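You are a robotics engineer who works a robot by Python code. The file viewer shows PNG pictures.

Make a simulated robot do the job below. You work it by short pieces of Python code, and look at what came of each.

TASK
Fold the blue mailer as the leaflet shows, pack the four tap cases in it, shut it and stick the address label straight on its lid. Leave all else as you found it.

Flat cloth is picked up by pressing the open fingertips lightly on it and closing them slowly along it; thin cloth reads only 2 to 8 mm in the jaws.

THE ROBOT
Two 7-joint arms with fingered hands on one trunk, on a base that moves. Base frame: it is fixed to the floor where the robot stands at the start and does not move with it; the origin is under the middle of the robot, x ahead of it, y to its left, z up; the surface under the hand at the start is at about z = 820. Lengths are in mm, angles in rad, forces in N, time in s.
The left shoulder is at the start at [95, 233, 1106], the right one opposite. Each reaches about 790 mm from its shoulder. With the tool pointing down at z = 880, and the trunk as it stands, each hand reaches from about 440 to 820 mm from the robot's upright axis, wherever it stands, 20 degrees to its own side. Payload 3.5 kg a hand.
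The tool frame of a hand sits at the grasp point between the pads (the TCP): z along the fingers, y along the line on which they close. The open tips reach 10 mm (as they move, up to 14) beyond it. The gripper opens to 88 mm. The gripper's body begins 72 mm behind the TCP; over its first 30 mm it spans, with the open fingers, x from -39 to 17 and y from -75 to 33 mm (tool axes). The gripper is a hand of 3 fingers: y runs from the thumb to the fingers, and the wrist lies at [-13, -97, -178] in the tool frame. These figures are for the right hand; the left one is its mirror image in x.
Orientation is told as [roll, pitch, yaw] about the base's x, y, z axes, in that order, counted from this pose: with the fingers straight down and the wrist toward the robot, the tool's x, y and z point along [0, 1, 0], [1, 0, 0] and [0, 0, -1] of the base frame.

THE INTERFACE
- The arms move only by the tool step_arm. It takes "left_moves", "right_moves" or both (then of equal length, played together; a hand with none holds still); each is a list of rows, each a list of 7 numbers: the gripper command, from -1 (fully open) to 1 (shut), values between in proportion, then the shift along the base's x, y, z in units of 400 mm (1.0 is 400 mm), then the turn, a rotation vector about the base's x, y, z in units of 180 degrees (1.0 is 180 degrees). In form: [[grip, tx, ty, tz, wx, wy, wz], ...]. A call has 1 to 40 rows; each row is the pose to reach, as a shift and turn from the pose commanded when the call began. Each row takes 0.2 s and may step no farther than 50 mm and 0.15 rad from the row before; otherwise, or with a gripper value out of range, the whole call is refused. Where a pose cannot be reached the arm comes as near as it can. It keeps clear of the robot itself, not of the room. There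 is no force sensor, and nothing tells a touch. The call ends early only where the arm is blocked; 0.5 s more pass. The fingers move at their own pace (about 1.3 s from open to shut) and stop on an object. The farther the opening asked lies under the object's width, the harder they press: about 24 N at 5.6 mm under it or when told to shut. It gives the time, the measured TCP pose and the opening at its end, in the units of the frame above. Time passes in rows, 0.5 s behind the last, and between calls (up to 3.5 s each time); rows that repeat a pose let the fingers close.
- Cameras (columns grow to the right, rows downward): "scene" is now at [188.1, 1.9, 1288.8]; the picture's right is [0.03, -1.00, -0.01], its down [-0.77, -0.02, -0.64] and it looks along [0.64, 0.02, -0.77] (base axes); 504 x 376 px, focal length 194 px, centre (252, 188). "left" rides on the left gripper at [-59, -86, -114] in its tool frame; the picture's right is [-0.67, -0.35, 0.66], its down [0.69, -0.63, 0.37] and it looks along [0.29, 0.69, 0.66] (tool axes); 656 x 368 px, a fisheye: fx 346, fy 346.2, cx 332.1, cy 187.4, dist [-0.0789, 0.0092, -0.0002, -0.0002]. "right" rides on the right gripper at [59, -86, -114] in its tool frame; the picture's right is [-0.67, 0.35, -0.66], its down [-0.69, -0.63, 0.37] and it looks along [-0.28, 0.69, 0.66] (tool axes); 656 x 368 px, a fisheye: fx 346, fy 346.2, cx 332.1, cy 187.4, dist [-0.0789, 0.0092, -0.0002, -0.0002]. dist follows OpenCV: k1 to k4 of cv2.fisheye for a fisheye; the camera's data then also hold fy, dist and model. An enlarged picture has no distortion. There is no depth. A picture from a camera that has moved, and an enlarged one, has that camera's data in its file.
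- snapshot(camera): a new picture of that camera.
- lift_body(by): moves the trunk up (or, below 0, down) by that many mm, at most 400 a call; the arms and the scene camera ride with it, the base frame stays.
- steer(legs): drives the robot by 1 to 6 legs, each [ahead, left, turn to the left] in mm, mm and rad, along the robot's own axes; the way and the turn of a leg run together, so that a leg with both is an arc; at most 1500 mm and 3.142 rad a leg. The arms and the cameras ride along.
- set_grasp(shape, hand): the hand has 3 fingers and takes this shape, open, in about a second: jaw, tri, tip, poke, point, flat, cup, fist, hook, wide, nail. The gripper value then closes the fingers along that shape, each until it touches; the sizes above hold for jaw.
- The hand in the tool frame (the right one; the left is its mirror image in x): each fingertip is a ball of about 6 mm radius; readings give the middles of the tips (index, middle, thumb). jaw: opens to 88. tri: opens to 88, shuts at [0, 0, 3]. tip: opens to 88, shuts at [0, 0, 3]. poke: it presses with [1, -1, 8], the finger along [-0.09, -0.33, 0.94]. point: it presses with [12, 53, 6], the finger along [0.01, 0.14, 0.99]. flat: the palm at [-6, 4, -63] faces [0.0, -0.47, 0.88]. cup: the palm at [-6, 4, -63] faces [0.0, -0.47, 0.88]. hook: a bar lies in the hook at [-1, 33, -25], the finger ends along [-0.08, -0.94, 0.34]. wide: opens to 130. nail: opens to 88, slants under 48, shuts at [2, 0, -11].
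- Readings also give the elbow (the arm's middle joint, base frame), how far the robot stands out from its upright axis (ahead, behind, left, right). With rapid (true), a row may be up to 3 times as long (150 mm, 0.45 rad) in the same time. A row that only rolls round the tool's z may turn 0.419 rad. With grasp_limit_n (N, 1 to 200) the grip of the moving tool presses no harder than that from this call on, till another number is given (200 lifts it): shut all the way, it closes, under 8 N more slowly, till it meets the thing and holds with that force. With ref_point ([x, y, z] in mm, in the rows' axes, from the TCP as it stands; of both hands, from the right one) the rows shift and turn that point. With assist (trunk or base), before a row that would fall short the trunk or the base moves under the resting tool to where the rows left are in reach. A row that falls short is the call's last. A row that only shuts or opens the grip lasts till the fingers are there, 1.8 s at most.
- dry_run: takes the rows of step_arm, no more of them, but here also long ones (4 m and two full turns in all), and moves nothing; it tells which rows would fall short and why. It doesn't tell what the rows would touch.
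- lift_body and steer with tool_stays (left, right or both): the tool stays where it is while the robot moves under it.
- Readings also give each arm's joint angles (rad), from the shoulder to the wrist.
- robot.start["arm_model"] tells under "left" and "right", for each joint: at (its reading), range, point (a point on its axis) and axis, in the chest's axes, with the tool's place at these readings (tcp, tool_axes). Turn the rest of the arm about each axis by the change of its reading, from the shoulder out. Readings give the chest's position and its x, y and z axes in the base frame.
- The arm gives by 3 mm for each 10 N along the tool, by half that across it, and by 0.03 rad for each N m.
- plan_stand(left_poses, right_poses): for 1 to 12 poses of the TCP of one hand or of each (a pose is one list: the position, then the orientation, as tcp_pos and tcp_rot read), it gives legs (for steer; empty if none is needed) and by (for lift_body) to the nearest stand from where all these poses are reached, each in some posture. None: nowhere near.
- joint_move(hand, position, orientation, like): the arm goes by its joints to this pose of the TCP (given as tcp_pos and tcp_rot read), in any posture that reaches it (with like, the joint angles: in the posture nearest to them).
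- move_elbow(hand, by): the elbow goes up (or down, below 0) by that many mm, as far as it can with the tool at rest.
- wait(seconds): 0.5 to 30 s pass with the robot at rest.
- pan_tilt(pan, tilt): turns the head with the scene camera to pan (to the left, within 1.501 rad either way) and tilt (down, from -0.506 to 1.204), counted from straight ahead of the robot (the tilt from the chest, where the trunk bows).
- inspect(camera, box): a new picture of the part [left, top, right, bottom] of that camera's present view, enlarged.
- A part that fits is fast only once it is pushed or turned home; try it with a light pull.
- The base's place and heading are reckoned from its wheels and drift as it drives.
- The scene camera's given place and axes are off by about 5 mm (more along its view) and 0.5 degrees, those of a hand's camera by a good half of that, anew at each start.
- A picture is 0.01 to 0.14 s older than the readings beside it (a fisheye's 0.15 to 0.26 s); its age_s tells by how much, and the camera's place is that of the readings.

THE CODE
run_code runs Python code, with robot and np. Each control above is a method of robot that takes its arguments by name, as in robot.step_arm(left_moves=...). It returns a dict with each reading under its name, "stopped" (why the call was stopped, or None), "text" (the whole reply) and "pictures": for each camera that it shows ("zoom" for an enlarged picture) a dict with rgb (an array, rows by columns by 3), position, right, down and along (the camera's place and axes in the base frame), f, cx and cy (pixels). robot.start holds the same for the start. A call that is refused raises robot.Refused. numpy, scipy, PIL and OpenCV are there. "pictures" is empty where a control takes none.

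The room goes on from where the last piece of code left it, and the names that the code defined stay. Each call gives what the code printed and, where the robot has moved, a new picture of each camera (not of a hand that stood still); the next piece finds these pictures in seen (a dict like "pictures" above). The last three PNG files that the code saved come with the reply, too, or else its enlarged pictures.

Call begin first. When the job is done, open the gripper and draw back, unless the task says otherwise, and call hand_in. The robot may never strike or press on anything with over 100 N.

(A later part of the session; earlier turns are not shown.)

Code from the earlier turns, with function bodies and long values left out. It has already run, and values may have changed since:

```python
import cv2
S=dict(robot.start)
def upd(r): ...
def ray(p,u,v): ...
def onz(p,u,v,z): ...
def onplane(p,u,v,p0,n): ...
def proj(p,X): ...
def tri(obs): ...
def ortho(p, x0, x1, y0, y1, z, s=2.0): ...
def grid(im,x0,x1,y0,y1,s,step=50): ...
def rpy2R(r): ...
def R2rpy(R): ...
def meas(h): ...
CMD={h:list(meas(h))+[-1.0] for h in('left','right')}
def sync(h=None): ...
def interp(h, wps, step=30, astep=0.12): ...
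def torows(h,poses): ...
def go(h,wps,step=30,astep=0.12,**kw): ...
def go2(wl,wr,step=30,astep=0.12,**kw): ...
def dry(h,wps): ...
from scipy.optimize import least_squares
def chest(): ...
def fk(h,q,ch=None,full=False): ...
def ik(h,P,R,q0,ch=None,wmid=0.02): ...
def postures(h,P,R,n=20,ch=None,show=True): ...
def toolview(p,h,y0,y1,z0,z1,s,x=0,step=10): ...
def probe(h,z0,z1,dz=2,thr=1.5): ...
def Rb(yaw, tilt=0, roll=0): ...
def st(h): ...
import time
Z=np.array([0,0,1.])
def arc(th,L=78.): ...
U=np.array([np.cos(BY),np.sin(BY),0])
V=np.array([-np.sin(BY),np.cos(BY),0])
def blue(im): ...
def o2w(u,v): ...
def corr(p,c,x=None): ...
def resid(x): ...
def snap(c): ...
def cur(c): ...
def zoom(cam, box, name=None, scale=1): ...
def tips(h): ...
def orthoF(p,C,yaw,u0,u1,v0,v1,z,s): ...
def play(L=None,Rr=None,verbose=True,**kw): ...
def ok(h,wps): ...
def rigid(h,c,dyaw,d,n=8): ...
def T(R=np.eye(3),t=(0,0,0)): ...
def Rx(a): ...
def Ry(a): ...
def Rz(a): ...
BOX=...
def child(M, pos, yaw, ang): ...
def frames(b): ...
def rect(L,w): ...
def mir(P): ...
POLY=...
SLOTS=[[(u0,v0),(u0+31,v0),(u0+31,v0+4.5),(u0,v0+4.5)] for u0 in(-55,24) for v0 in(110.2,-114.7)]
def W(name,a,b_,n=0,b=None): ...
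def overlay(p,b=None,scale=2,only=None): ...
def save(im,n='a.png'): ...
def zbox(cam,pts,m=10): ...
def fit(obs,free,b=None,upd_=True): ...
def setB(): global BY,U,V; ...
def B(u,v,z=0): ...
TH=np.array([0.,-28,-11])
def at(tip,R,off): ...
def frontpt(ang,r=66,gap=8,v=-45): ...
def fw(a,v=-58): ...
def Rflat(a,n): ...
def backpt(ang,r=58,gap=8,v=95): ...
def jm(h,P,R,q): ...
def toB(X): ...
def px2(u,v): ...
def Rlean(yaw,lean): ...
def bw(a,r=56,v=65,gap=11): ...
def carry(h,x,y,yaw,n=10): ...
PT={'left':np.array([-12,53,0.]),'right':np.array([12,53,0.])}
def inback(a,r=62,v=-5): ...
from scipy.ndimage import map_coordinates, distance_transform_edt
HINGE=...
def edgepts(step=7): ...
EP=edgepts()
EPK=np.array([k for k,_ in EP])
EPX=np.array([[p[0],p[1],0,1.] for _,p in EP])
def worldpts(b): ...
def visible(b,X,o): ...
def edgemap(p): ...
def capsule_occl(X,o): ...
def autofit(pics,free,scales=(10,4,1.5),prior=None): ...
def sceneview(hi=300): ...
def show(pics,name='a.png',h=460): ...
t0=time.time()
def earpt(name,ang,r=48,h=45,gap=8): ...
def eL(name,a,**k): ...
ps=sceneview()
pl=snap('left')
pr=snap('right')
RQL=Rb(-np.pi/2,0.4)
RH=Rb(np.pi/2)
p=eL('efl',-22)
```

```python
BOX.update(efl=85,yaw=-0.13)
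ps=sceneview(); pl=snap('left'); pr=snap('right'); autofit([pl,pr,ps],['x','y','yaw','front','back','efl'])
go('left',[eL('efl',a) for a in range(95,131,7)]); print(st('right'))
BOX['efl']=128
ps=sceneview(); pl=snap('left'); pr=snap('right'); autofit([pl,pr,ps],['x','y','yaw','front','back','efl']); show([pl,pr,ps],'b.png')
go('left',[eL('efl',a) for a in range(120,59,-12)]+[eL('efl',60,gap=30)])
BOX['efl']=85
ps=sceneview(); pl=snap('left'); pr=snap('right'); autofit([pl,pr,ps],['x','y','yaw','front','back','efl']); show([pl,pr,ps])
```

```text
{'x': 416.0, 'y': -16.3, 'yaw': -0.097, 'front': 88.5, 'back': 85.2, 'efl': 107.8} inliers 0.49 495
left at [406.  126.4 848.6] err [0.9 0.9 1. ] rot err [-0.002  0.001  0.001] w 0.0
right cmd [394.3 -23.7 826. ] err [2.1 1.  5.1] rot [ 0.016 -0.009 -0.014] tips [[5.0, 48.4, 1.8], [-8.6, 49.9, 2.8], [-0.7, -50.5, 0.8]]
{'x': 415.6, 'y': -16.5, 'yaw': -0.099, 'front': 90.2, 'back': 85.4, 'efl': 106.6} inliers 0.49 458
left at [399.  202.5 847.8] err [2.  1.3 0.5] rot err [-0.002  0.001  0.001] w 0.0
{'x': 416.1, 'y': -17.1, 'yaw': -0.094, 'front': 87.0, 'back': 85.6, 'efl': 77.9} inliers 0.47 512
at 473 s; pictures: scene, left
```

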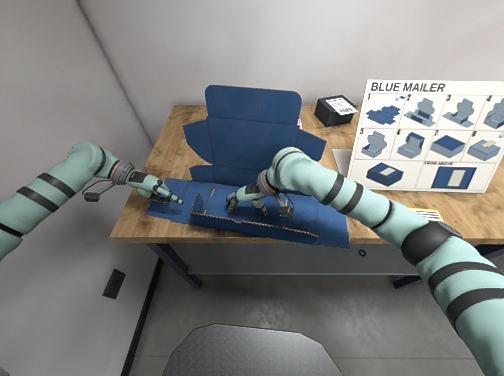

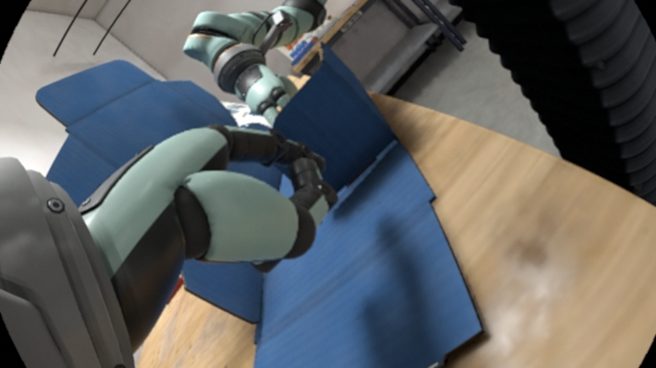

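View /workdir/runs/start0/a.png

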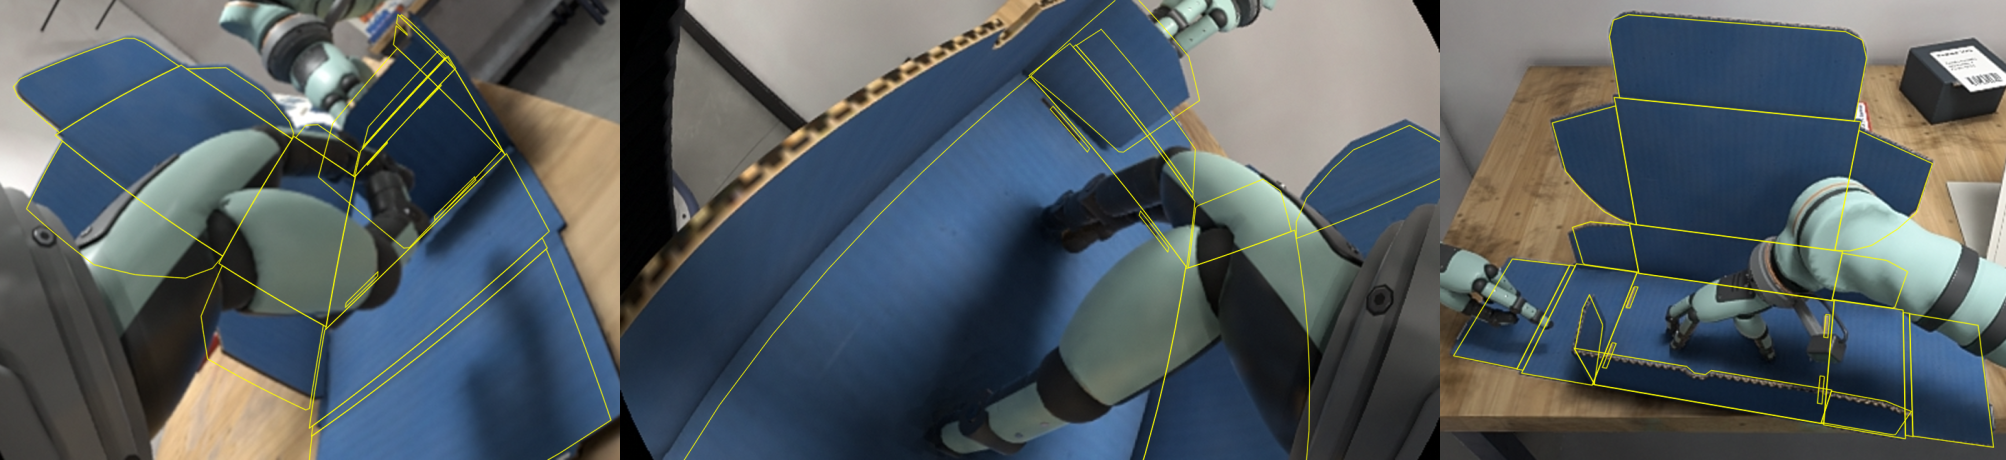

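View /workdir/runs/start0/b.png

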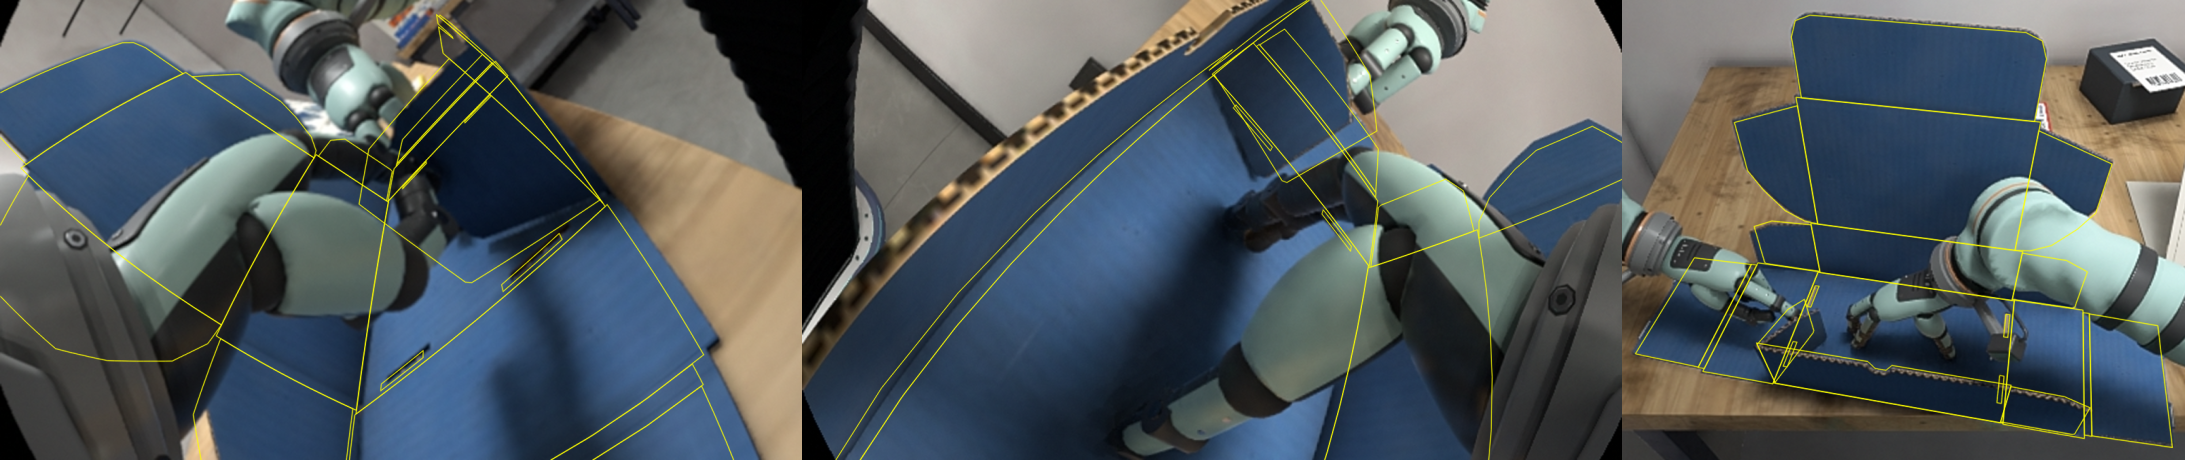

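```python
def autofit(pics,free,scales=(8,3.5,1.5)):
    b=dict(BOX); maps=[edgemap(p) for p in pics]; nf=len(free); off=np.zeros(3*len(pics))
    sig=np.repeat([4.0 if p.get('cam')=='scene' else 1.0 for p in pics],3)
    for sc in scales:
        X=worldpts(b); sel=[]
        for p,(sd,mint) in zip(pics,maps):
            uv=proj(p,X); H,Wd=sd.shape
            m=(uv[:,0]>3)&(uv[:,0]<Wd-4)&(uv[:,1]>3)&(uv[:,1]<H-4)&(((X-p['position'])@p['along'])>20)
            m&=visible(b,X,p['position'])&~capsule_occl(X,p['position'])
            m[m]&=~mint[uv[m,1].astype(int),uv[m,0].astype(int)]
            sel.append((m,np.linalg.norm(X-p['position'],axis=1)[m]/p['f']))
        def f(x):
            bb=dict(b); bb.update(zip(free,x[:nf])); X=worldpts(bb); out=[]
            for i,(p,(sd,_),(m,mm)) in enumerate(zip(pics,maps,sel)):
                uv=proj(p,X[m]+x[nf+3*i:nf+3*i+3]); r=map_coordinates(sd,[uv[:,1],uv[:,0]],order=1,mode='nearest')*mm-0.6
                out.append(sc*np.sign(r)*np.sqrt(np.log1p((r/sc)**2)))
            return np.concatenate(out+[[(x[i]-BOX[k])*(5 if k=='yaw' else 0.1) for i,k in enumerate(free)],x[nf:]/sig*3])
        hs=[0.002 if k=='yaw' else 0.4 for k in free]+[0.4]*len(off); I=np.eye(len(hs))
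        s=least_squares(f,np.r_[[b[k] for k in free],off],x_scale=np.array(hs),jac=lambda x:np.stack([(f(x+I[i]*h)-f(x-I[i]*h))/(2*h) for i,h in enumerate(hs)],1),max_nfev=25)
        b.update(zip(free,map(float,s.x[:nf]))); off=s.x[nf:]
    for i,p in enumerate(pics): p['off']=off[3*i:3*i+3]
    BOX.update(b); setB(); print({k:round(BOX[k],3 if k=='yaw' else 1) for k in free},'inl',round(float(np.mean(np.abs(s.fun)<1.2)),2),len(s.fun),'off',np.round(off,1))
def show(pics,name='a.png',h=440,only=None):
    ims=[]
    for p in pics:
        q=dict(p); q['position']=p['position']-p.get('off',0)
        im=overlay(q,scale=2,only=only); uv=proj(q,worldpts(BOX))*2
        x0,y0=np.maximum(uv.min(0)-20,0).astype(int); x1,y1=np.minimum(uv.max(0)+20,[im.shape[1],im.shape[0]]).astype(int)
        im=im[y0:y1,x0:x1]; ims.append(cv2.resize(im,(int(im.shape[1]*h/im.shape[0]),h),interpolation=cv2.INTER_AREA))
    im=np.hstack(ims)
    if im.shape[1]>1700: im=cv2.resize(im,None,fx=1700/im.shape[1],fy=1700/im.shape[1],interpolation=cv2.INTER_AREA)
    save(im,name)
def look(free,name='a.png',cams=('left','right','scene')):
    pics=[sceneview() if c=='scene' else snap(c) for c in cams]; autofit(pics,free); show(pics,name); return pics
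autofit([pl,pr,ps],['x','y','yaw','front','back','efl'])
go('left',[eL('efl',a) for a in list(range(70,140,10))+[140,141]])
go('left',[eL('efl',a) for a in range(130,59,-12)]+[eL('efl',60,gap=30)])
BOX['efl']=87
pl,pr,ps=look(['x','y','yaw','front','back','efl'])
save(zbox('scene',[W('efl',0,0),W('efl',70,0),W('efl',70,75),W('efl',0,75)],12)['rgb'],'b.png')
```

```text
{'x': 411.5, 'y': -20.1, 'yaw': -0.092, 'front': 87.2, 'back': 84.9, 'efl': 76.4} inl 0.6 521 off [-0.3 -0.1 -0.6 -0.1 -0.1 -0.4  6.3  3.5 -1.6]
left at [395.5 115.6 848. ] err [1.5 1.  0.5] rot err [-0.002  0.001  0.001] w 0.0
left at [392.3 199.  850. ] err [0.6 1.6 2.7] rot err [-0.002  0.001  0.001] w 80.6
{'x': 411.8, 'y': -19.7, 'yaw': -0.091, 'front': 81.7, 'back': 85.0, 'efl': 93.6} inl 0.6 524 off [-0.5 -0.1 -1.5  0.1 -0.1 -0.4  6.4  3.1 -1.6]
at 482 s; pictures: scene, left, a.png, b.png
```

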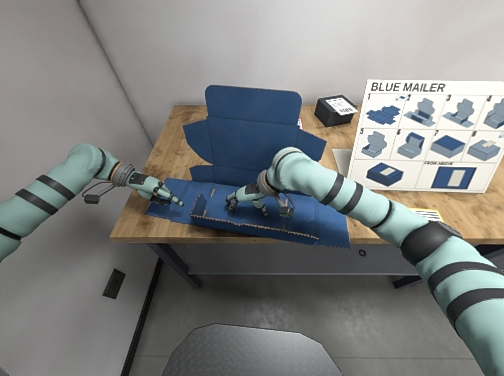

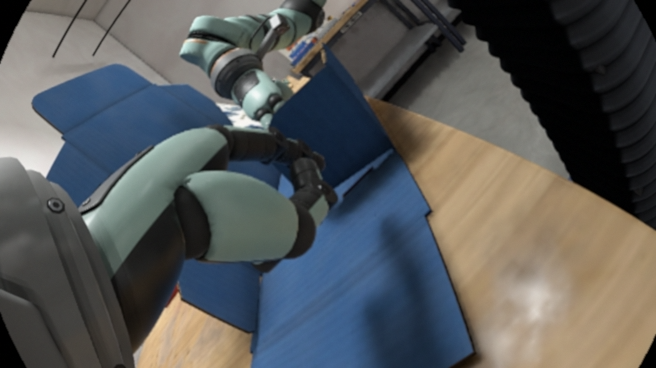

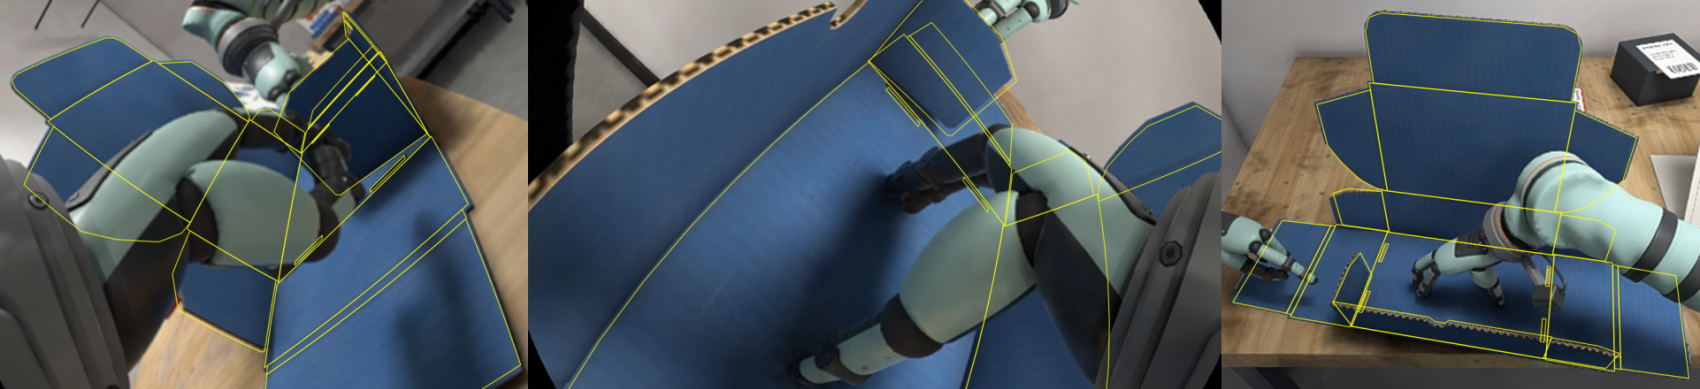

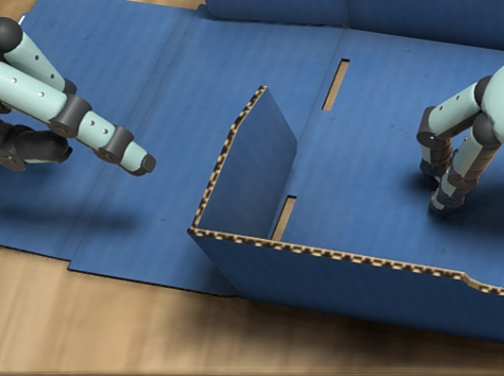

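```python
RQL=Rb(-np.pi/2+0.05,0.45)
p=eL('ebl',-25)
wp=[(CMD['left'][0]+60*V+10*Z,RQL),(p[0]+65*V+10*Z,RQL),p]
assert ok('left',wp)
go('left',wp,step=25); sync('left')
go('left',[eL('ebl',a) for a in range(-15,91,10)]); print(st('right'))
BOX['ebl']=82; BOX['yaw']+=0.03
pl,pr,ps=look(['x','y','yaw','front','back','ebl'])
```

```text
left hand would fall short: row 2, 3 (row 2: the arm is stretched; short by 24.0 mm and 0.0 rad; another posture of the arm reaches the last pose; with assist the robot looks for a place from which the rows are in reach)
left fingertips at the last pose, as now bent (base frame): [[530.0, 126.0, 868.0], [553.0, 199.0, 886.0], [528.0, 160.0, 876.0]]
Traceback (most recent call last):
  File "code103", line 5, in <module>
    assert ok('left',wp)
           ~~^^^^^^^^^^^
AssertionError
at 484 s; pictures: scene
```

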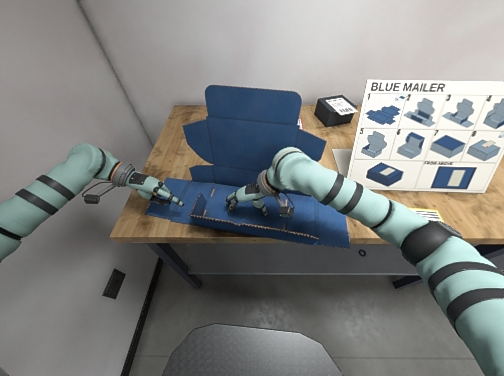

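```python
RQL=Rb(-np.pi/2+0.24,0.42)
p=eL('ebl',-22,r=52)
wp=[(CMD['left'][0]+50*V+10*Z,RQL),(p[0]+45*V+5*Z-5*U,RQL),p]
assert ok('left',wp)
go('left',wp,step=25); sync('left')
go('left',[eL('ebl',-10,r=50)]+[eL('ebl',a) for a in range(0,91,10)]); print(st('right'))
BOX['ebl']=82; BOX['yaw']+=0.03
pl,pr,ps=look(['x','y','yaw','front','back','ebl'])
```

```text
left at [534.4 180.1 846.7] err [ 0.6 -0.5  1.3] rot err [-0.     0.001  0.002] w 80.6
left at [456.4 150.6 847. ] err [0.5 0.3 0.3] rot err [-0.002 -0.001  0.001] w 0.1
right cmd [394.3 -23.7 826. ] err [0.8 0.3 5.4] rot [ 0.017 -0.004  0.001] tips [[5.0, 48.4, 1.8], [-9.2, 49.0, 3.4], [-0.2, -50.2, 1.2]]
{'x': 408.6, 'y': -18.2, 'yaw': -0.068, 'front': 81.7, 'back': 91.1, 'ebl': 93.1} inl 0.57 508 off [ 0.3  0.1 -1.  -0.6 -0.  -0.7  5.4 -0.5 -0.5]
at 493 s; pictures: scene, left, a.png
```

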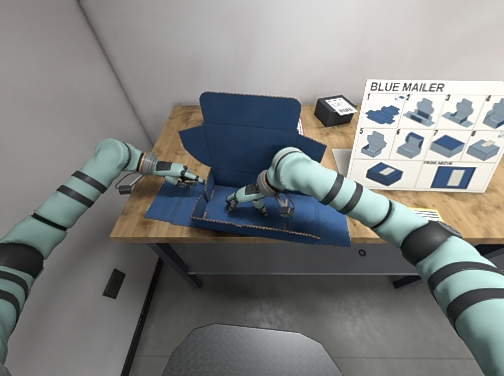

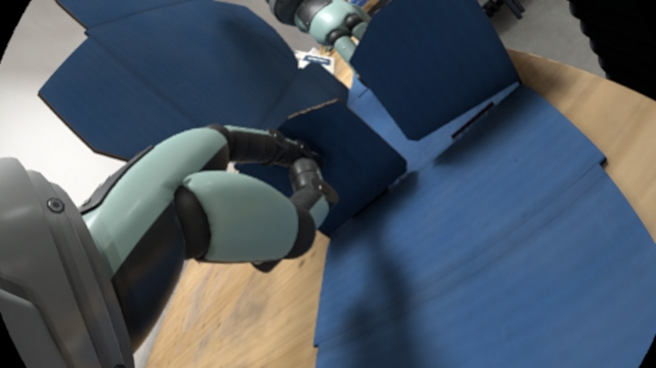

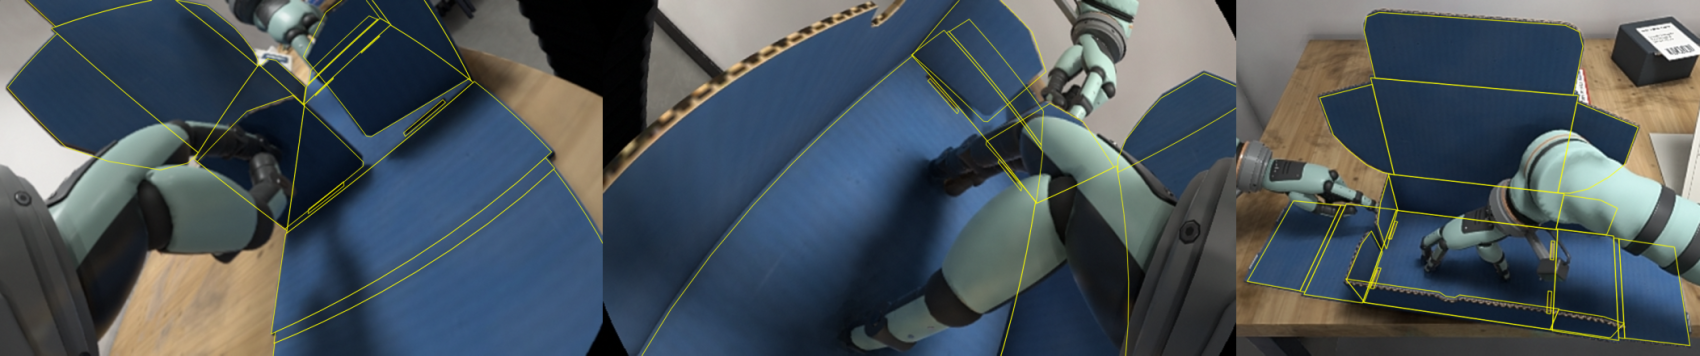

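```python
R0_=RQL; RQL=Rb(-np.pi/2+0.1,0.42)
go('left',[eL('ebl',a) for a in (97,104,111,118,125,131,134,134)])
go('left',[eL('ebl',a) for a in range(124,59,-12)]+[eL('ebl',60,gap=35)])
BOX['ebl']=87; BOX['back']=86
pl,pr,ps=look(['x','y','yaw','front','back','ebl','efl'])
save(zbox('scene',[W('efl',0,0),W('ebl',0,0),W('ebl',0,-75),W('efl',0,75)],15)['rgb'],'b.png')
```

```text
left at [463.  117.1 846.8] err [1.8 1.3 0.2] rot err [-0.002 -0.002 -0.007] w 0.1
left at [483.2 195.9 844.6] err [ 0.5 -0.5 -1.7] rot err [-0.002 -0.    -0.006] w 80.6
{'x': 409.7, 'y': -19.9, 'yaw': -0.064, 'front': 76.9, 'back': 89.1, 'ebl': 91.8, 'efl': 95.8} inl 0.59 535 off [ 0.  -0.2 -0.8 -0.2  0.1 -0.7  3.7  1.6 -0.5]
at 501 s; pictures: scene, left, a.png, b.png
```

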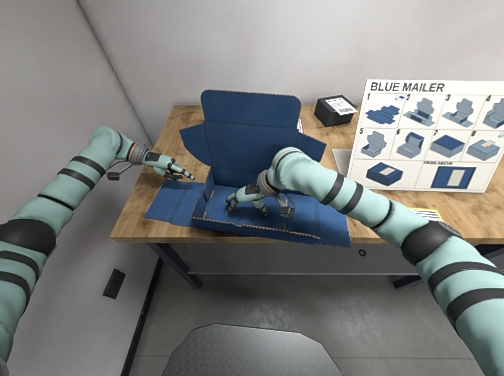

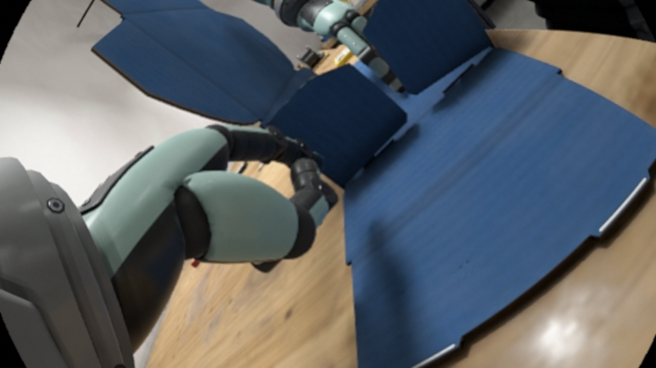

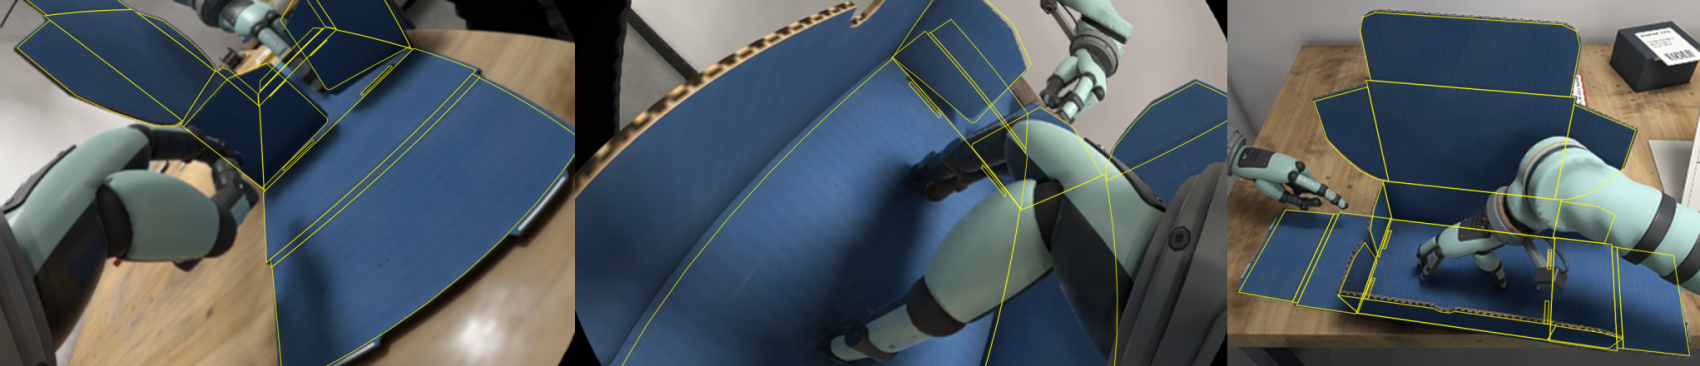

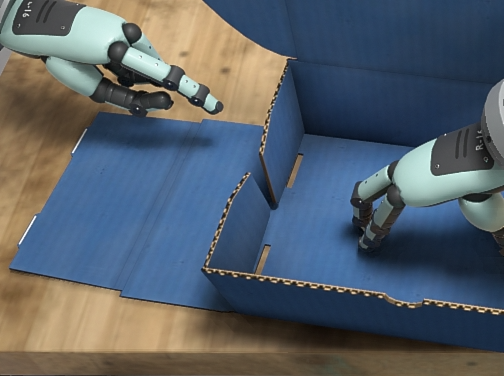

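```python
go2([(CMD['left'][0]+40*V+90*Z-60*U,None),(B(-10,260,170),Rb(-np.pi/2))],[(B(-12,-10,130),None),(B(-60,-250,160),Rb(np.pi/2,0.2))],step=30)
upd(robot.set_grasp(shape='jaw',hand='left')); CMD['left'][2]=-1
upd(robot.set_grasp(shape='point',hand='right')); CMD['right'][2]=-1; sync()
RH=Rb(-np.pi/2)
go('left',[(B(-10,5,135),RH,-1),(B(-10,5,25),RH)],step=30); sync('left')
go('left',[(B(-10,5,3),RH)],step=5)
RQR=Rb(np.pi/2,0.42)
def eR(name,a,**k): return at(earpt(name,a,**k),RQR,PT['right'])
p=eR('efr',-28)
assert ok('right',[(p[0]+70*Z,p[1]),p,eR('efr',135)])
go('right',[(p[0]+70*Z,p[1]),p],step=30); sync('right')
go('right',[eR('efr',a,h=40) for a in range(-15,91,10)]); print(st('left'))
BOX['efr']=82; BOX['yaw']+=0.04
pl,pr,ps=look(['x','y','yaw','front','back','efr'])
```

```text
left at [416.7 241.8 993.3] err [0.4 1.6 0.8] rot err [-0.001 -0.003 -0.004] w 80.6
right at [ 335.9 -267.9  984.3] err [ 2.1 -2.4  1.8] rot err [ 0.001 -0.    -0.007] w 81.8
left at [400.4 -14.7 844.1] err [ 0.4 -0.4 -3.4] rot err [0.001 0.002 0.001] w 80.9
left at [398.8 -13.8 831.3] err [-1.2  0.5  5.8] rot err [-0.012  0.001  0.003] w 80.3
right at [ 302.7 -213.7  843.7] err [-0.3  2.3 -1.7] rot err [-0.001 -0.003  0.001] w 0.1
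right at [ 381.1 -195.7  842.5] err [-0.2 -1.2  0.8] rot err [-0.    -0.003  0.002] w 80.6
left cmd [400.  -14.3 825.5] err [-0.7  0.1  6.2] rot [-0.019 -0.001  0.004] tips [[-4.7, 47.9, 2.4], [9.7, 51.3, 3.9], [0.6, -51.3, 1.7]]
{'x': 410.1, 'y': -18.3, 'yaw': -0.068, 'front': 92.9, 'back': 89.0, 'efr': 85.0} inl 0.72 475 off [-0.1 -0.1 -0.1 -0.2  0.1 -1.5  4.5  0.4 -1.4]
at 521 s; pictures: scene, right, left, a.png
```

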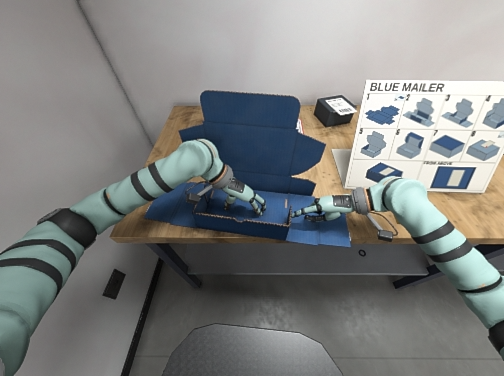

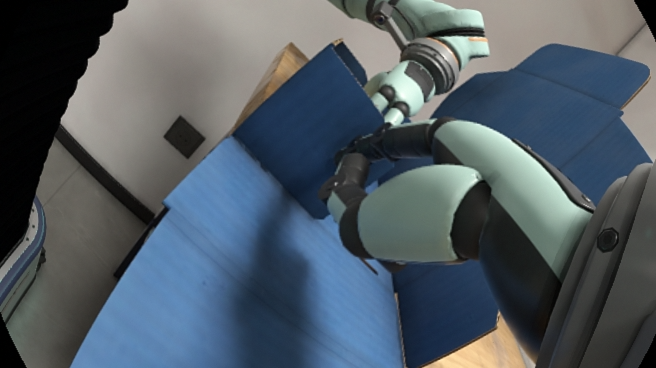

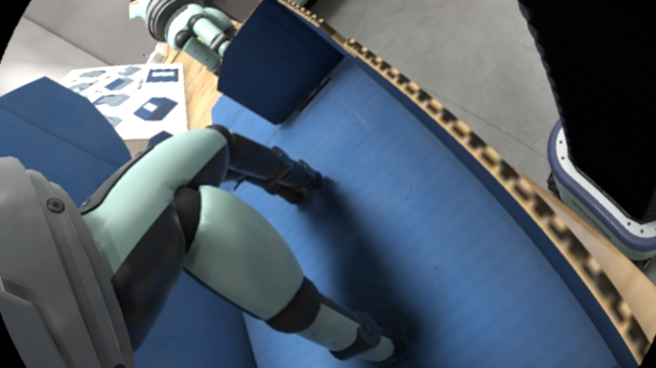

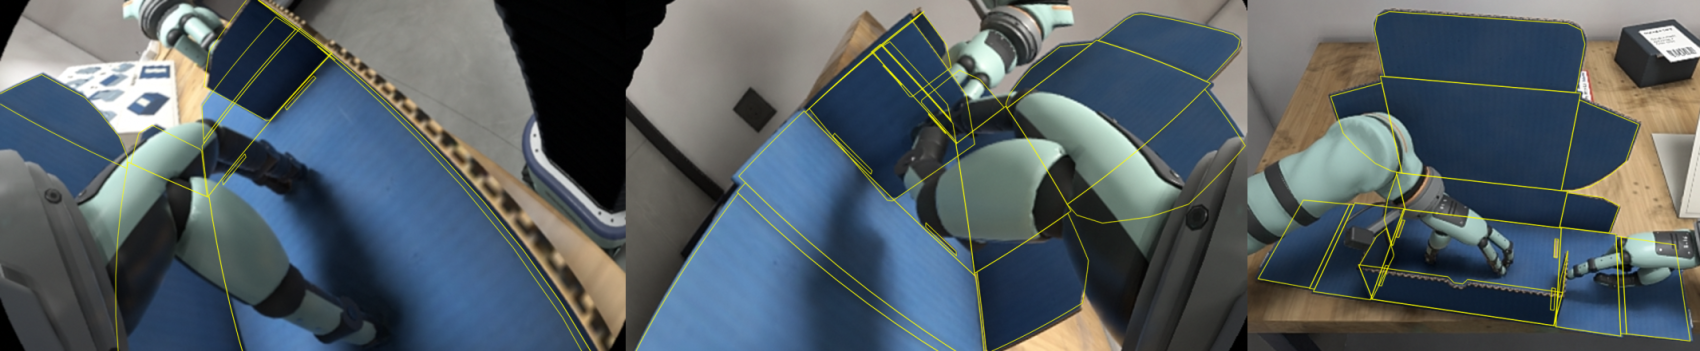

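```python
go('right',[eR('efr',a,h=40) for a in (97,104,111,118,125,130,133,133)])
go('right',[eR('efr',a,h=40) for a in range(124,59,-12)]+[eR('efr',60,gap=35)])
BOX.update(efr=88,front=87)
pl,pr,ps=look(['x','y','yaw','front','back','efr'],'b.png')
RQR=Rb(np.pi/2-0.24,0.42)
p=eR('ebr',-22,r=52)
wp=[(CMD['right'][0]-50*V+10*Z,RQR),(p[0]-45*V+5*Z-5*U,RQR),p]
P,R=wp[1]; print('wrist',P+R@np.array([-13,-97,-178]))
assert ok('right',wp)
```

```text
right at [ 378.8 -153.2  841.5] err [ 1.4  0.1 -0.1] rot err [-0.    -0.003  0.002] w 0.0
right at [ 353.4 -233.8  845.6] err [-2.  -0.6 -0.7] rot err [-0.001 -0.003 -0.002] w 0.0
{'x': 409.5, 'y': -17.1, 'yaw': -0.069, 'front': 85.3, 'back': 88.6, 'efr': 87.0} inl 0.66 492 off [-0.3 -0.  -0.6 -0.   0.  -0.9  5.  -0.3 -2.2]
wrist [ 453.21244065 -436.31909122  973.38949208]
at 529 s; pictures: scene, right, b.png
```

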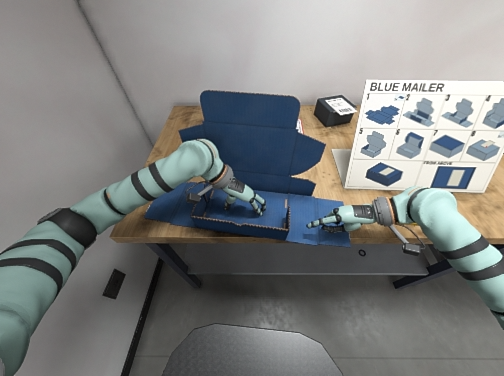

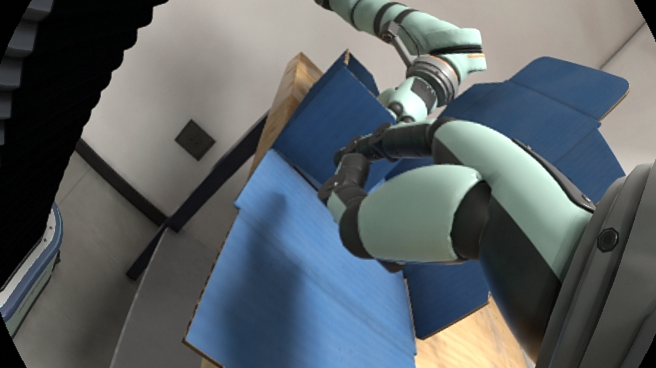

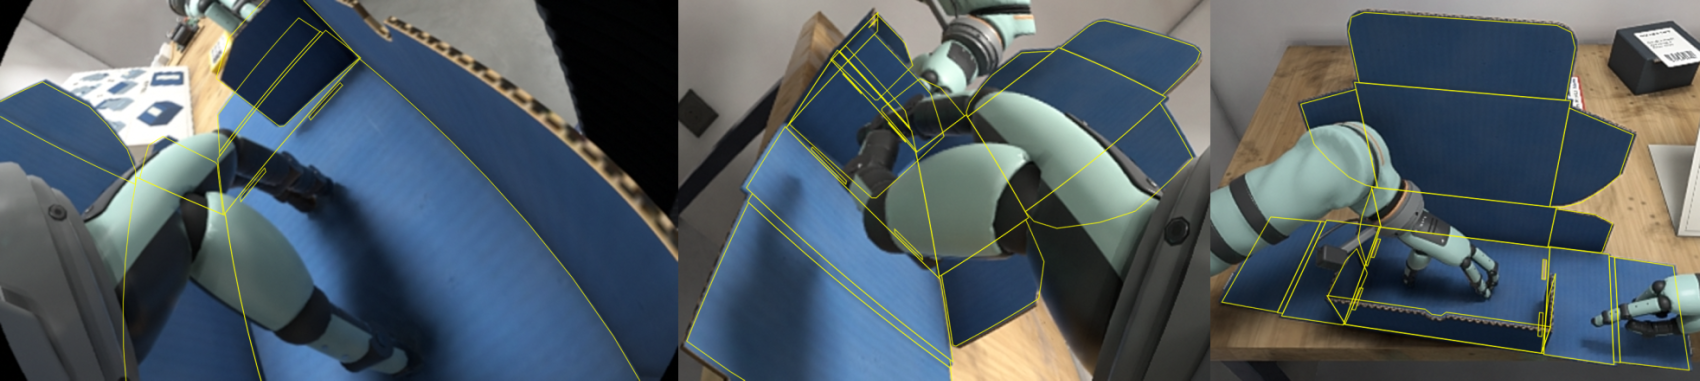

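```python
go('right',wp,step=25); sync('right')
go('right',[eR('ebr',-10,r=50,h=42)]+[eR('ebr',a,h=42) for a in range(0,91,10)]); print(st('left'))
BOX['ebr']=85
pics=[snap('left'),snap('right'),sceneview()]; autofit(pics,['x','y','yaw','back','ebr'])
RQR=Rb(np.pi/2-0.1,0.42)
go('right',[eR('ebr',a,h=42) for a in (97,104,111,118,125,130,132,132)])
go('right',[eR('ebr',a,h=42) for a in range(124,59,-12)]+[eR('ebr',60,gap=35)])
BOX.update(ebr=88,back=87,front=80)
pl,pr,ps=look(['x','y','yaw','front','back','efr','ebr'])
save(zbox('scene',[W('efl',0,0),W('ebl',0,-75),W('ebr',0,75),W('efr',0,0)],12)['rgb'],'b.png')
```

```text
right at [ 499.2 -234.9  845.8] err [ 1.2 -0.6  0.4] rot err [-0.002  0.004  0.004] w 0.0
right at [ 424.6 -191.1  842.5] err [-1.2  0.9 -1.2] rot err [-0.    -0.005 -0.004] w 0.0
left cmd [400.  -14.3 825.5] err [-0.8 -1.   5.9] rot [-0.016 -0.002  0.002] tips [[-4.7, 47.9, 2.4], [8.9, 50.0, 3.6], [0.6, -51.3, 1.7]]
{'x': 409.2, 'y': -19.5, 'yaw': -0.069, 'back': 92.4, 'ebr': 98.6} inl 0.64 438 off [ 0.   0.1 -0.6 -0.4 -0.2 -0.5  5.4  1.9 -1.9]
right at [ 439.9 -159.7  843.2] err [-1.9  1.1 -0.4] rot err [ 0.005 -0.002 -0.002] w 80.6
right at [ 450.8 -241.1  846.7] err [-2.4  1.2  0.4] rot err [ 0.005 -0.002 -0.003] w 80.6
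{'x': 410.6, 'y': -19.1, 'yaw': -0.071, 'front': 79.7, 'back': 88.9, 'efr': 88.1, 'ebr': 91.1} inl 0.67 513 off [ 0.5  0.1 -0.7 -0.7 -0.1 -0.8  3.3  1.4 -0.9]
at 544 s; pictures: scene, right, a.png, b.png
```

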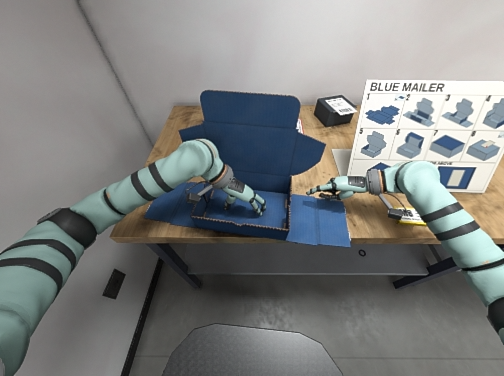

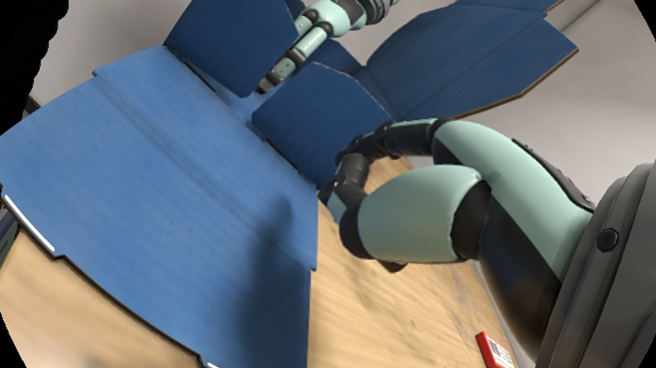

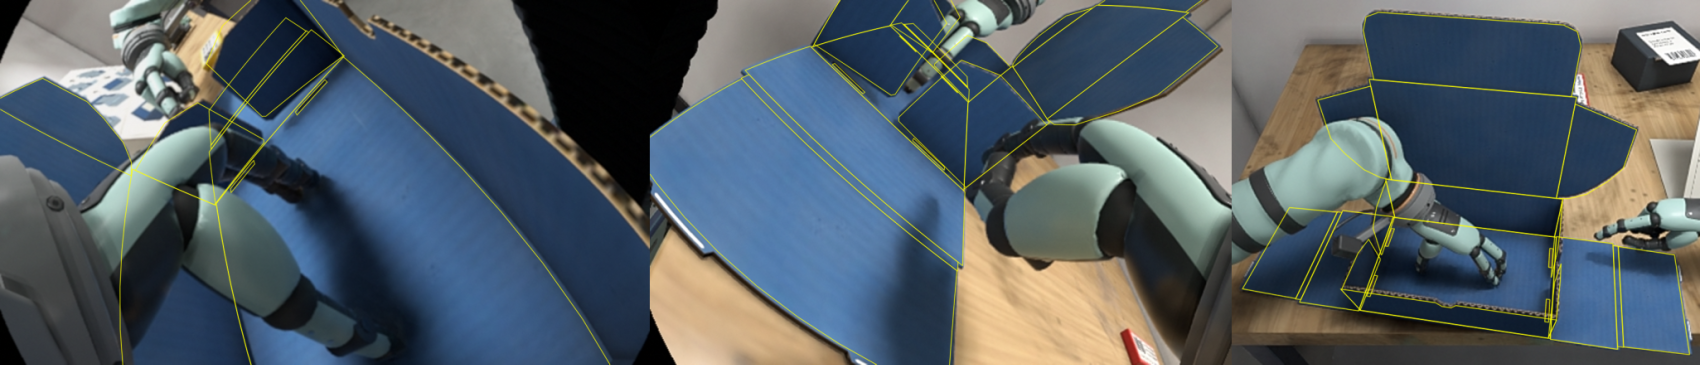

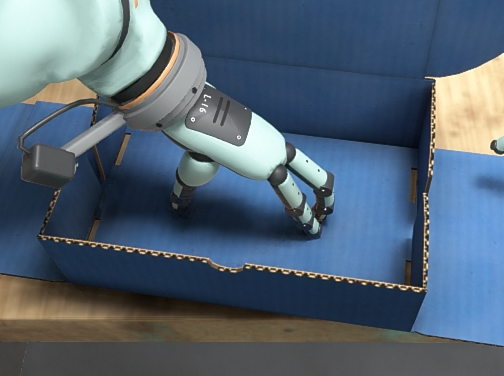

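```python
go('right',[(CMD['right'][0]-70*V+50*Z-90*U,None)],step=30)
go('left',[(B(-10,5,25),None),(B(-8,38,25),Rb(-np.pi/2))],step=12); go('left',[(B(-8,38,3),None)],step=5)
upd(robot.set_grasp(shape='nail',hand='right')); CMD['right'][2]=-1; sync('right')
def sidept(s,th,ph,d=63,u=0,gap=8):
    b=dict(BOX); b['s'+s]=th; b['i'+s]=ph
    return W('i'+s,d,u*(1 if s=='r' else -1),-gap,b)
RN=Rb(np.pi/2,0.5)
p0=at(sidept('r',0,0,100,-63,13),RN,TH); p1=at(sidept('r',0,0,62,-63,13),RN,TH)
assert ok('right',[(p0[0]+70*Z,RN),p0,p1])
go('right',[(p0[0]+70*Z,RN,0.0)],step=30); sync('right')
go('right',[p0],step=15)
print(np.round(tips('right'),1))
```

```text
right at [ 356.7 -304.6  894.5] err [-1.8  1.1 -1.8] rot err [ 0.004 -0.004 -0.004] w 80.6
left at [403.2  19.8 851. ] err [-2.1  0.5  3.5] rot err [-0.001  0.003  0.001] w 80.7
left at [404.6  19.8 830.9] err [-0.7  0.5  5.4] rot err [-0.011 -0.001  0.001] w 80.1
right at [ 327.9 -286.6  884.4] err [-0.6  0.1  1.1] rot err [-0.    -0.002 -0.001] w 54.2
right at [ 329.4 -287.2  814.2] err [ 0.9 -0.5  0.9] rot err [-0.  0. -0.] w 42.7
[[ 329.7 -267.7  836.3]
 [ 335.8 -309.6  848. ]
 [ 327.3 -318.2  809.8]]
at 555 s; pictures: scene, right, left
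```

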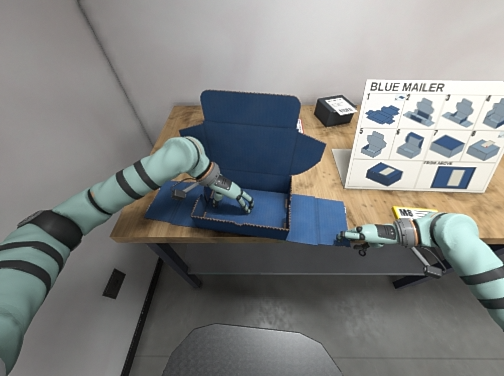

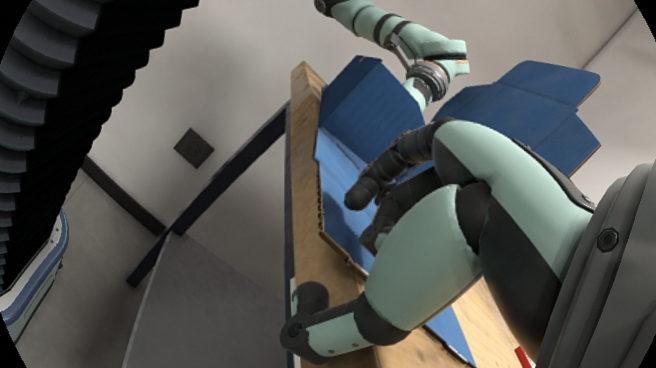

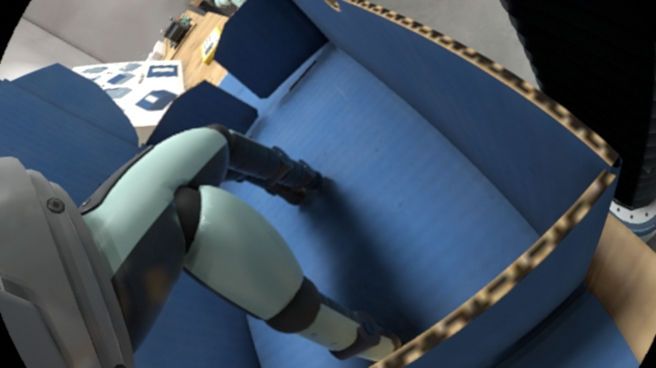

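```python
go('right',[at(sidept('r',0,0,63,-62,13),RN,TH)],step=12)
def sw(s,th,ph,u,tilt,d=63): 
    R=Rb(np.pi/2 if s=='r' else -np.pi/2,tilt); return at(sidept(s,th,ph,d,u),R,TH)
go('right',[sw('r',th,min(th*0.4,10),-62,0.5) for th in (1,3,6,9,12)],step=12)
go('right',[sw('r',th,10,u,0.5-th/250) for th,u in ((15,-55),(20,-45),(25,-35),(30,-25),(35,-15),(40,-10),(45,-10))],step=20); print(st('left'))
BOX.update(sr=45,ir=10)
pl,pr,ps=look(['x','y','yaw','sr','ir'])
```

```text
right at [ 333.5 -251.3  815.2] err [ 1.4 -1.5  1.9] rot err [-0.     0.    -0.002] w 42.7
right at [ 333.3 -249.4  854.9] err [ 1.  -1.9  0.2] rot err [-0.     0.    -0.002] w 43.3
right at [ 389.7 -210.   930.1] err [ 2.5 -2.1  2.1] rot err [ 0.  0. -0.] w 43.0
left cmd [405.3  19.3 825.5] err [-0.3 -0.   5.9] rot [-0.012 -0.     0.001] tips [[-4.7, 47.9, 2.4], [9.3, 50.1, 2.6], [0.5, -50.5, 0.6]]
{'x': 410.2, 'y': -21.5, 'yaw': -0.063, 'sr': 42.5, 'ir': 15.7} inl 0.59 512 off [-0.1  0.  -1.1 -0.2 -0.3 -0.2  4.7  4.  -1.4]
at 562 s; pictures: scene, right, a.png
```

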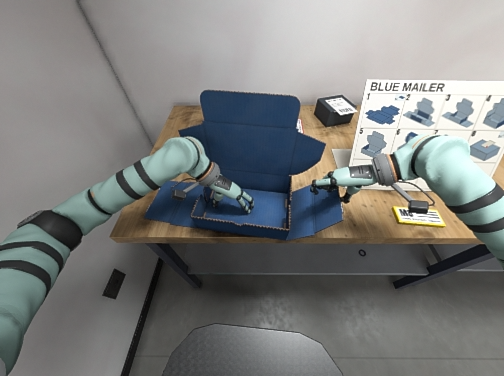

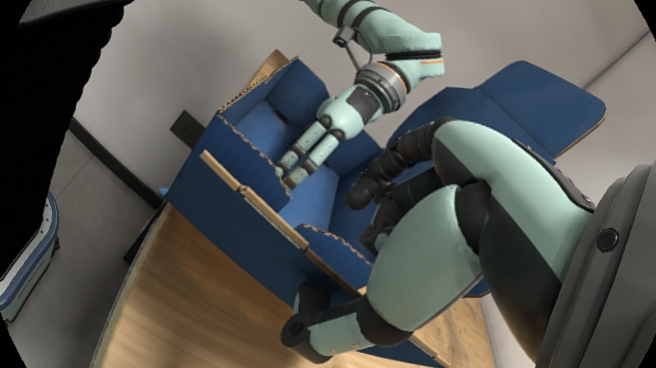

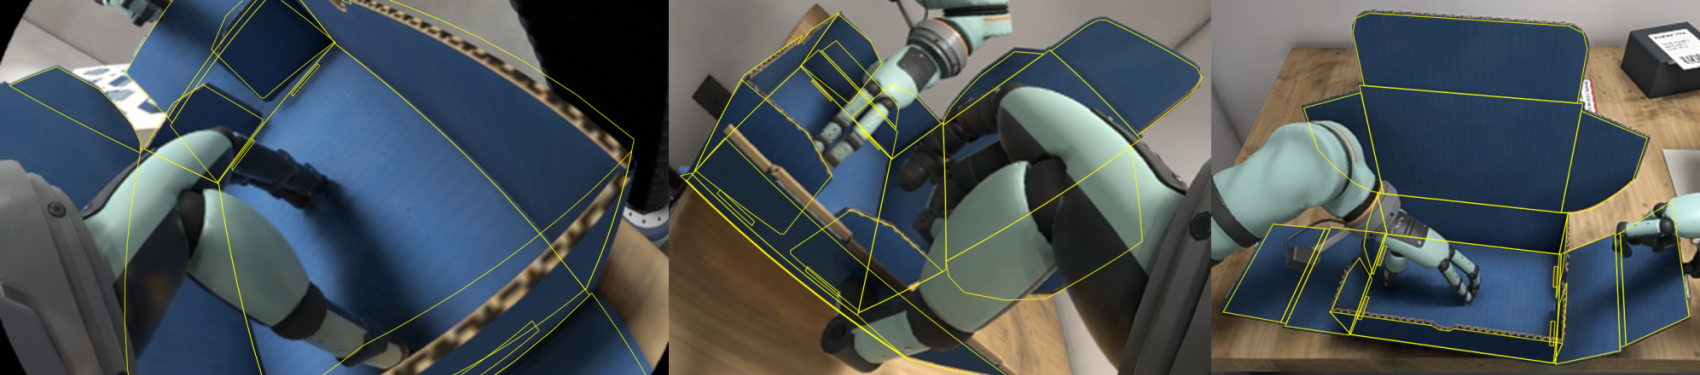

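```python
go('right',[sw('r',th,ph,-10,t) for th,ph,t in ((50,17,0.3),(57,19,0.28),(64,21,0.25),(71,23,0.22),(78,25,0.2),(84,27,0.18),(89,30,0.15),(90,38,0.12),(90,46,0.1))],step=20); print(st('left'))
BOX.update(sr=89,ir=46)
pl,pr,ps=look(['x','y','yaw','sr','ir','front','back'])
save(zbox('scene',[B(-90,-40,130),B(80,-40,140),B(80,-140,0),B(-90,-140,0)],12)['rgb'],'b.png')
```

```text
right at [398.3 -71.1 950.1] err [ 1.1 -3.8  2.3] rot err [0.002 0.001 0.003] w 43.1
left cmd [405.3  19.3 825.5] err [-0.1 -0.   6.5] rot [-0.014 -0.     0.001] tips [[-4.7, 47.9, 2.4], [8.6, 50.5, 4.2], [0.5, -50.5, 0.6]]
{'x': 407.3, 'y': -17.6, 'yaw': -0.067, 'sr': 90.6, 'ir': 41.4, 'front': 85.4, 'back': 88.8} inl 0.68 389 off [ 0.2  0.4 -1.1 -0.6 -0.4  0.3  6.8 -0.4 -1.4]
at 569 s; pictures: scene, right, a.png, b.png
```

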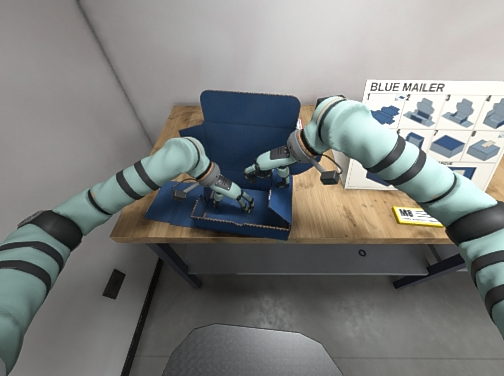

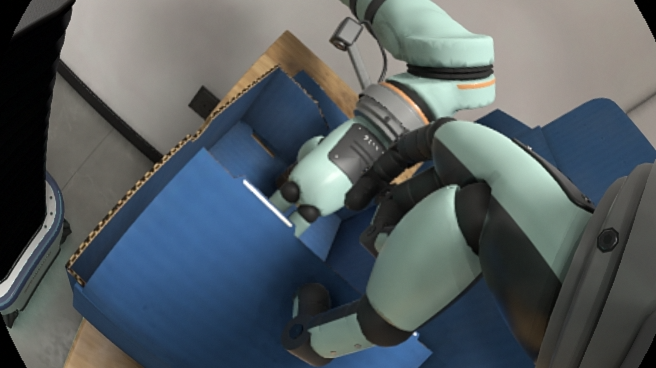

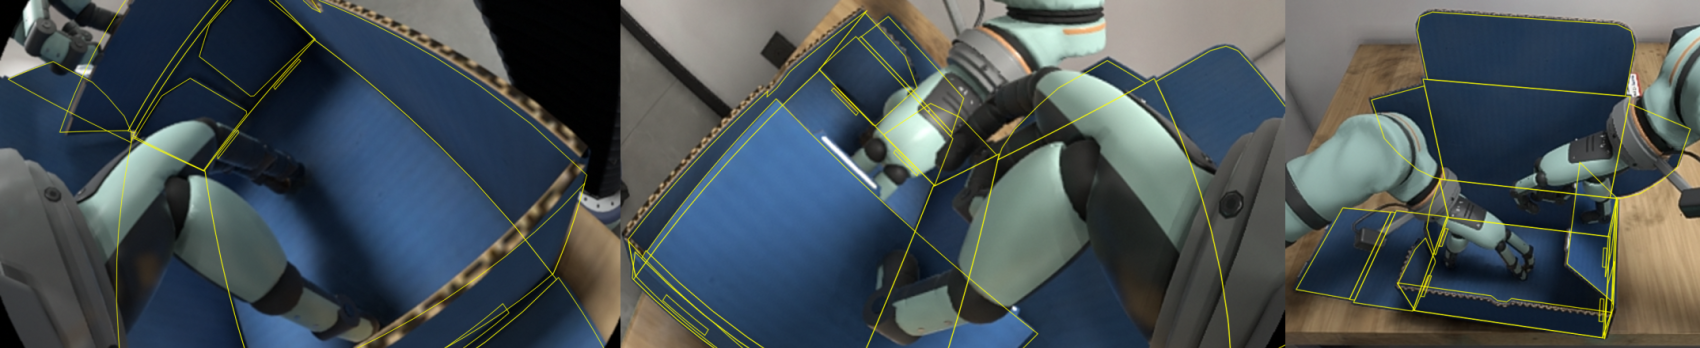

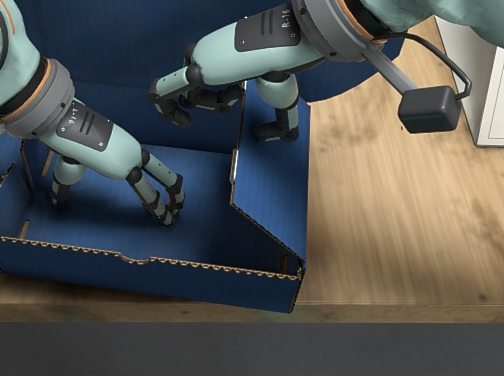

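```python
go('right',[sw('r',th,ph,-10,t) for th,ph,t in ((86,34,0.12),(78,27,0.15),(70,22,0.2),(60,17,0.2),(50,12,0.25),(42,10,0.25))],step=20)
go('right',[(CMD['right'][0]-20*V+20*Z,None),(CMD['right'][0]-70*V+60*Z,Rb(np.pi/2,0.1))],step=20)
upd(robot.set_grasp(shape='jaw',hand='right')); CMD['right'][2]=-1; sync('right')
BOX.update(sr=55,ir=20,front=81)
pl,pr,ps=look(['x','y','yaw','sr','ir','front','back'])
```

```text
right at [ 386.7 -214.1  921.7] err [ 2.4 -2.   1.2] rot err [-0.    -0.001  0.003] w 43.5
right at [ 381.9 -283.2  981.1] err [ 2.2 -1.3  0.6] rot err [ 0.001 -0.005  0.001] w 43.7
{'x': 409.3, 'y': -19.9, 'yaw': -0.061, 'sr': 51.2, 'ir': 21.3, 'front': 84.3, 'back': 89.0} inl 0.69 543 off [ 0.7 -0.  -1.3 -1.1 -0.1 -0.1  6.5  2.3 -1.8]
at 578 s; pictures: scene, right, a.png
```

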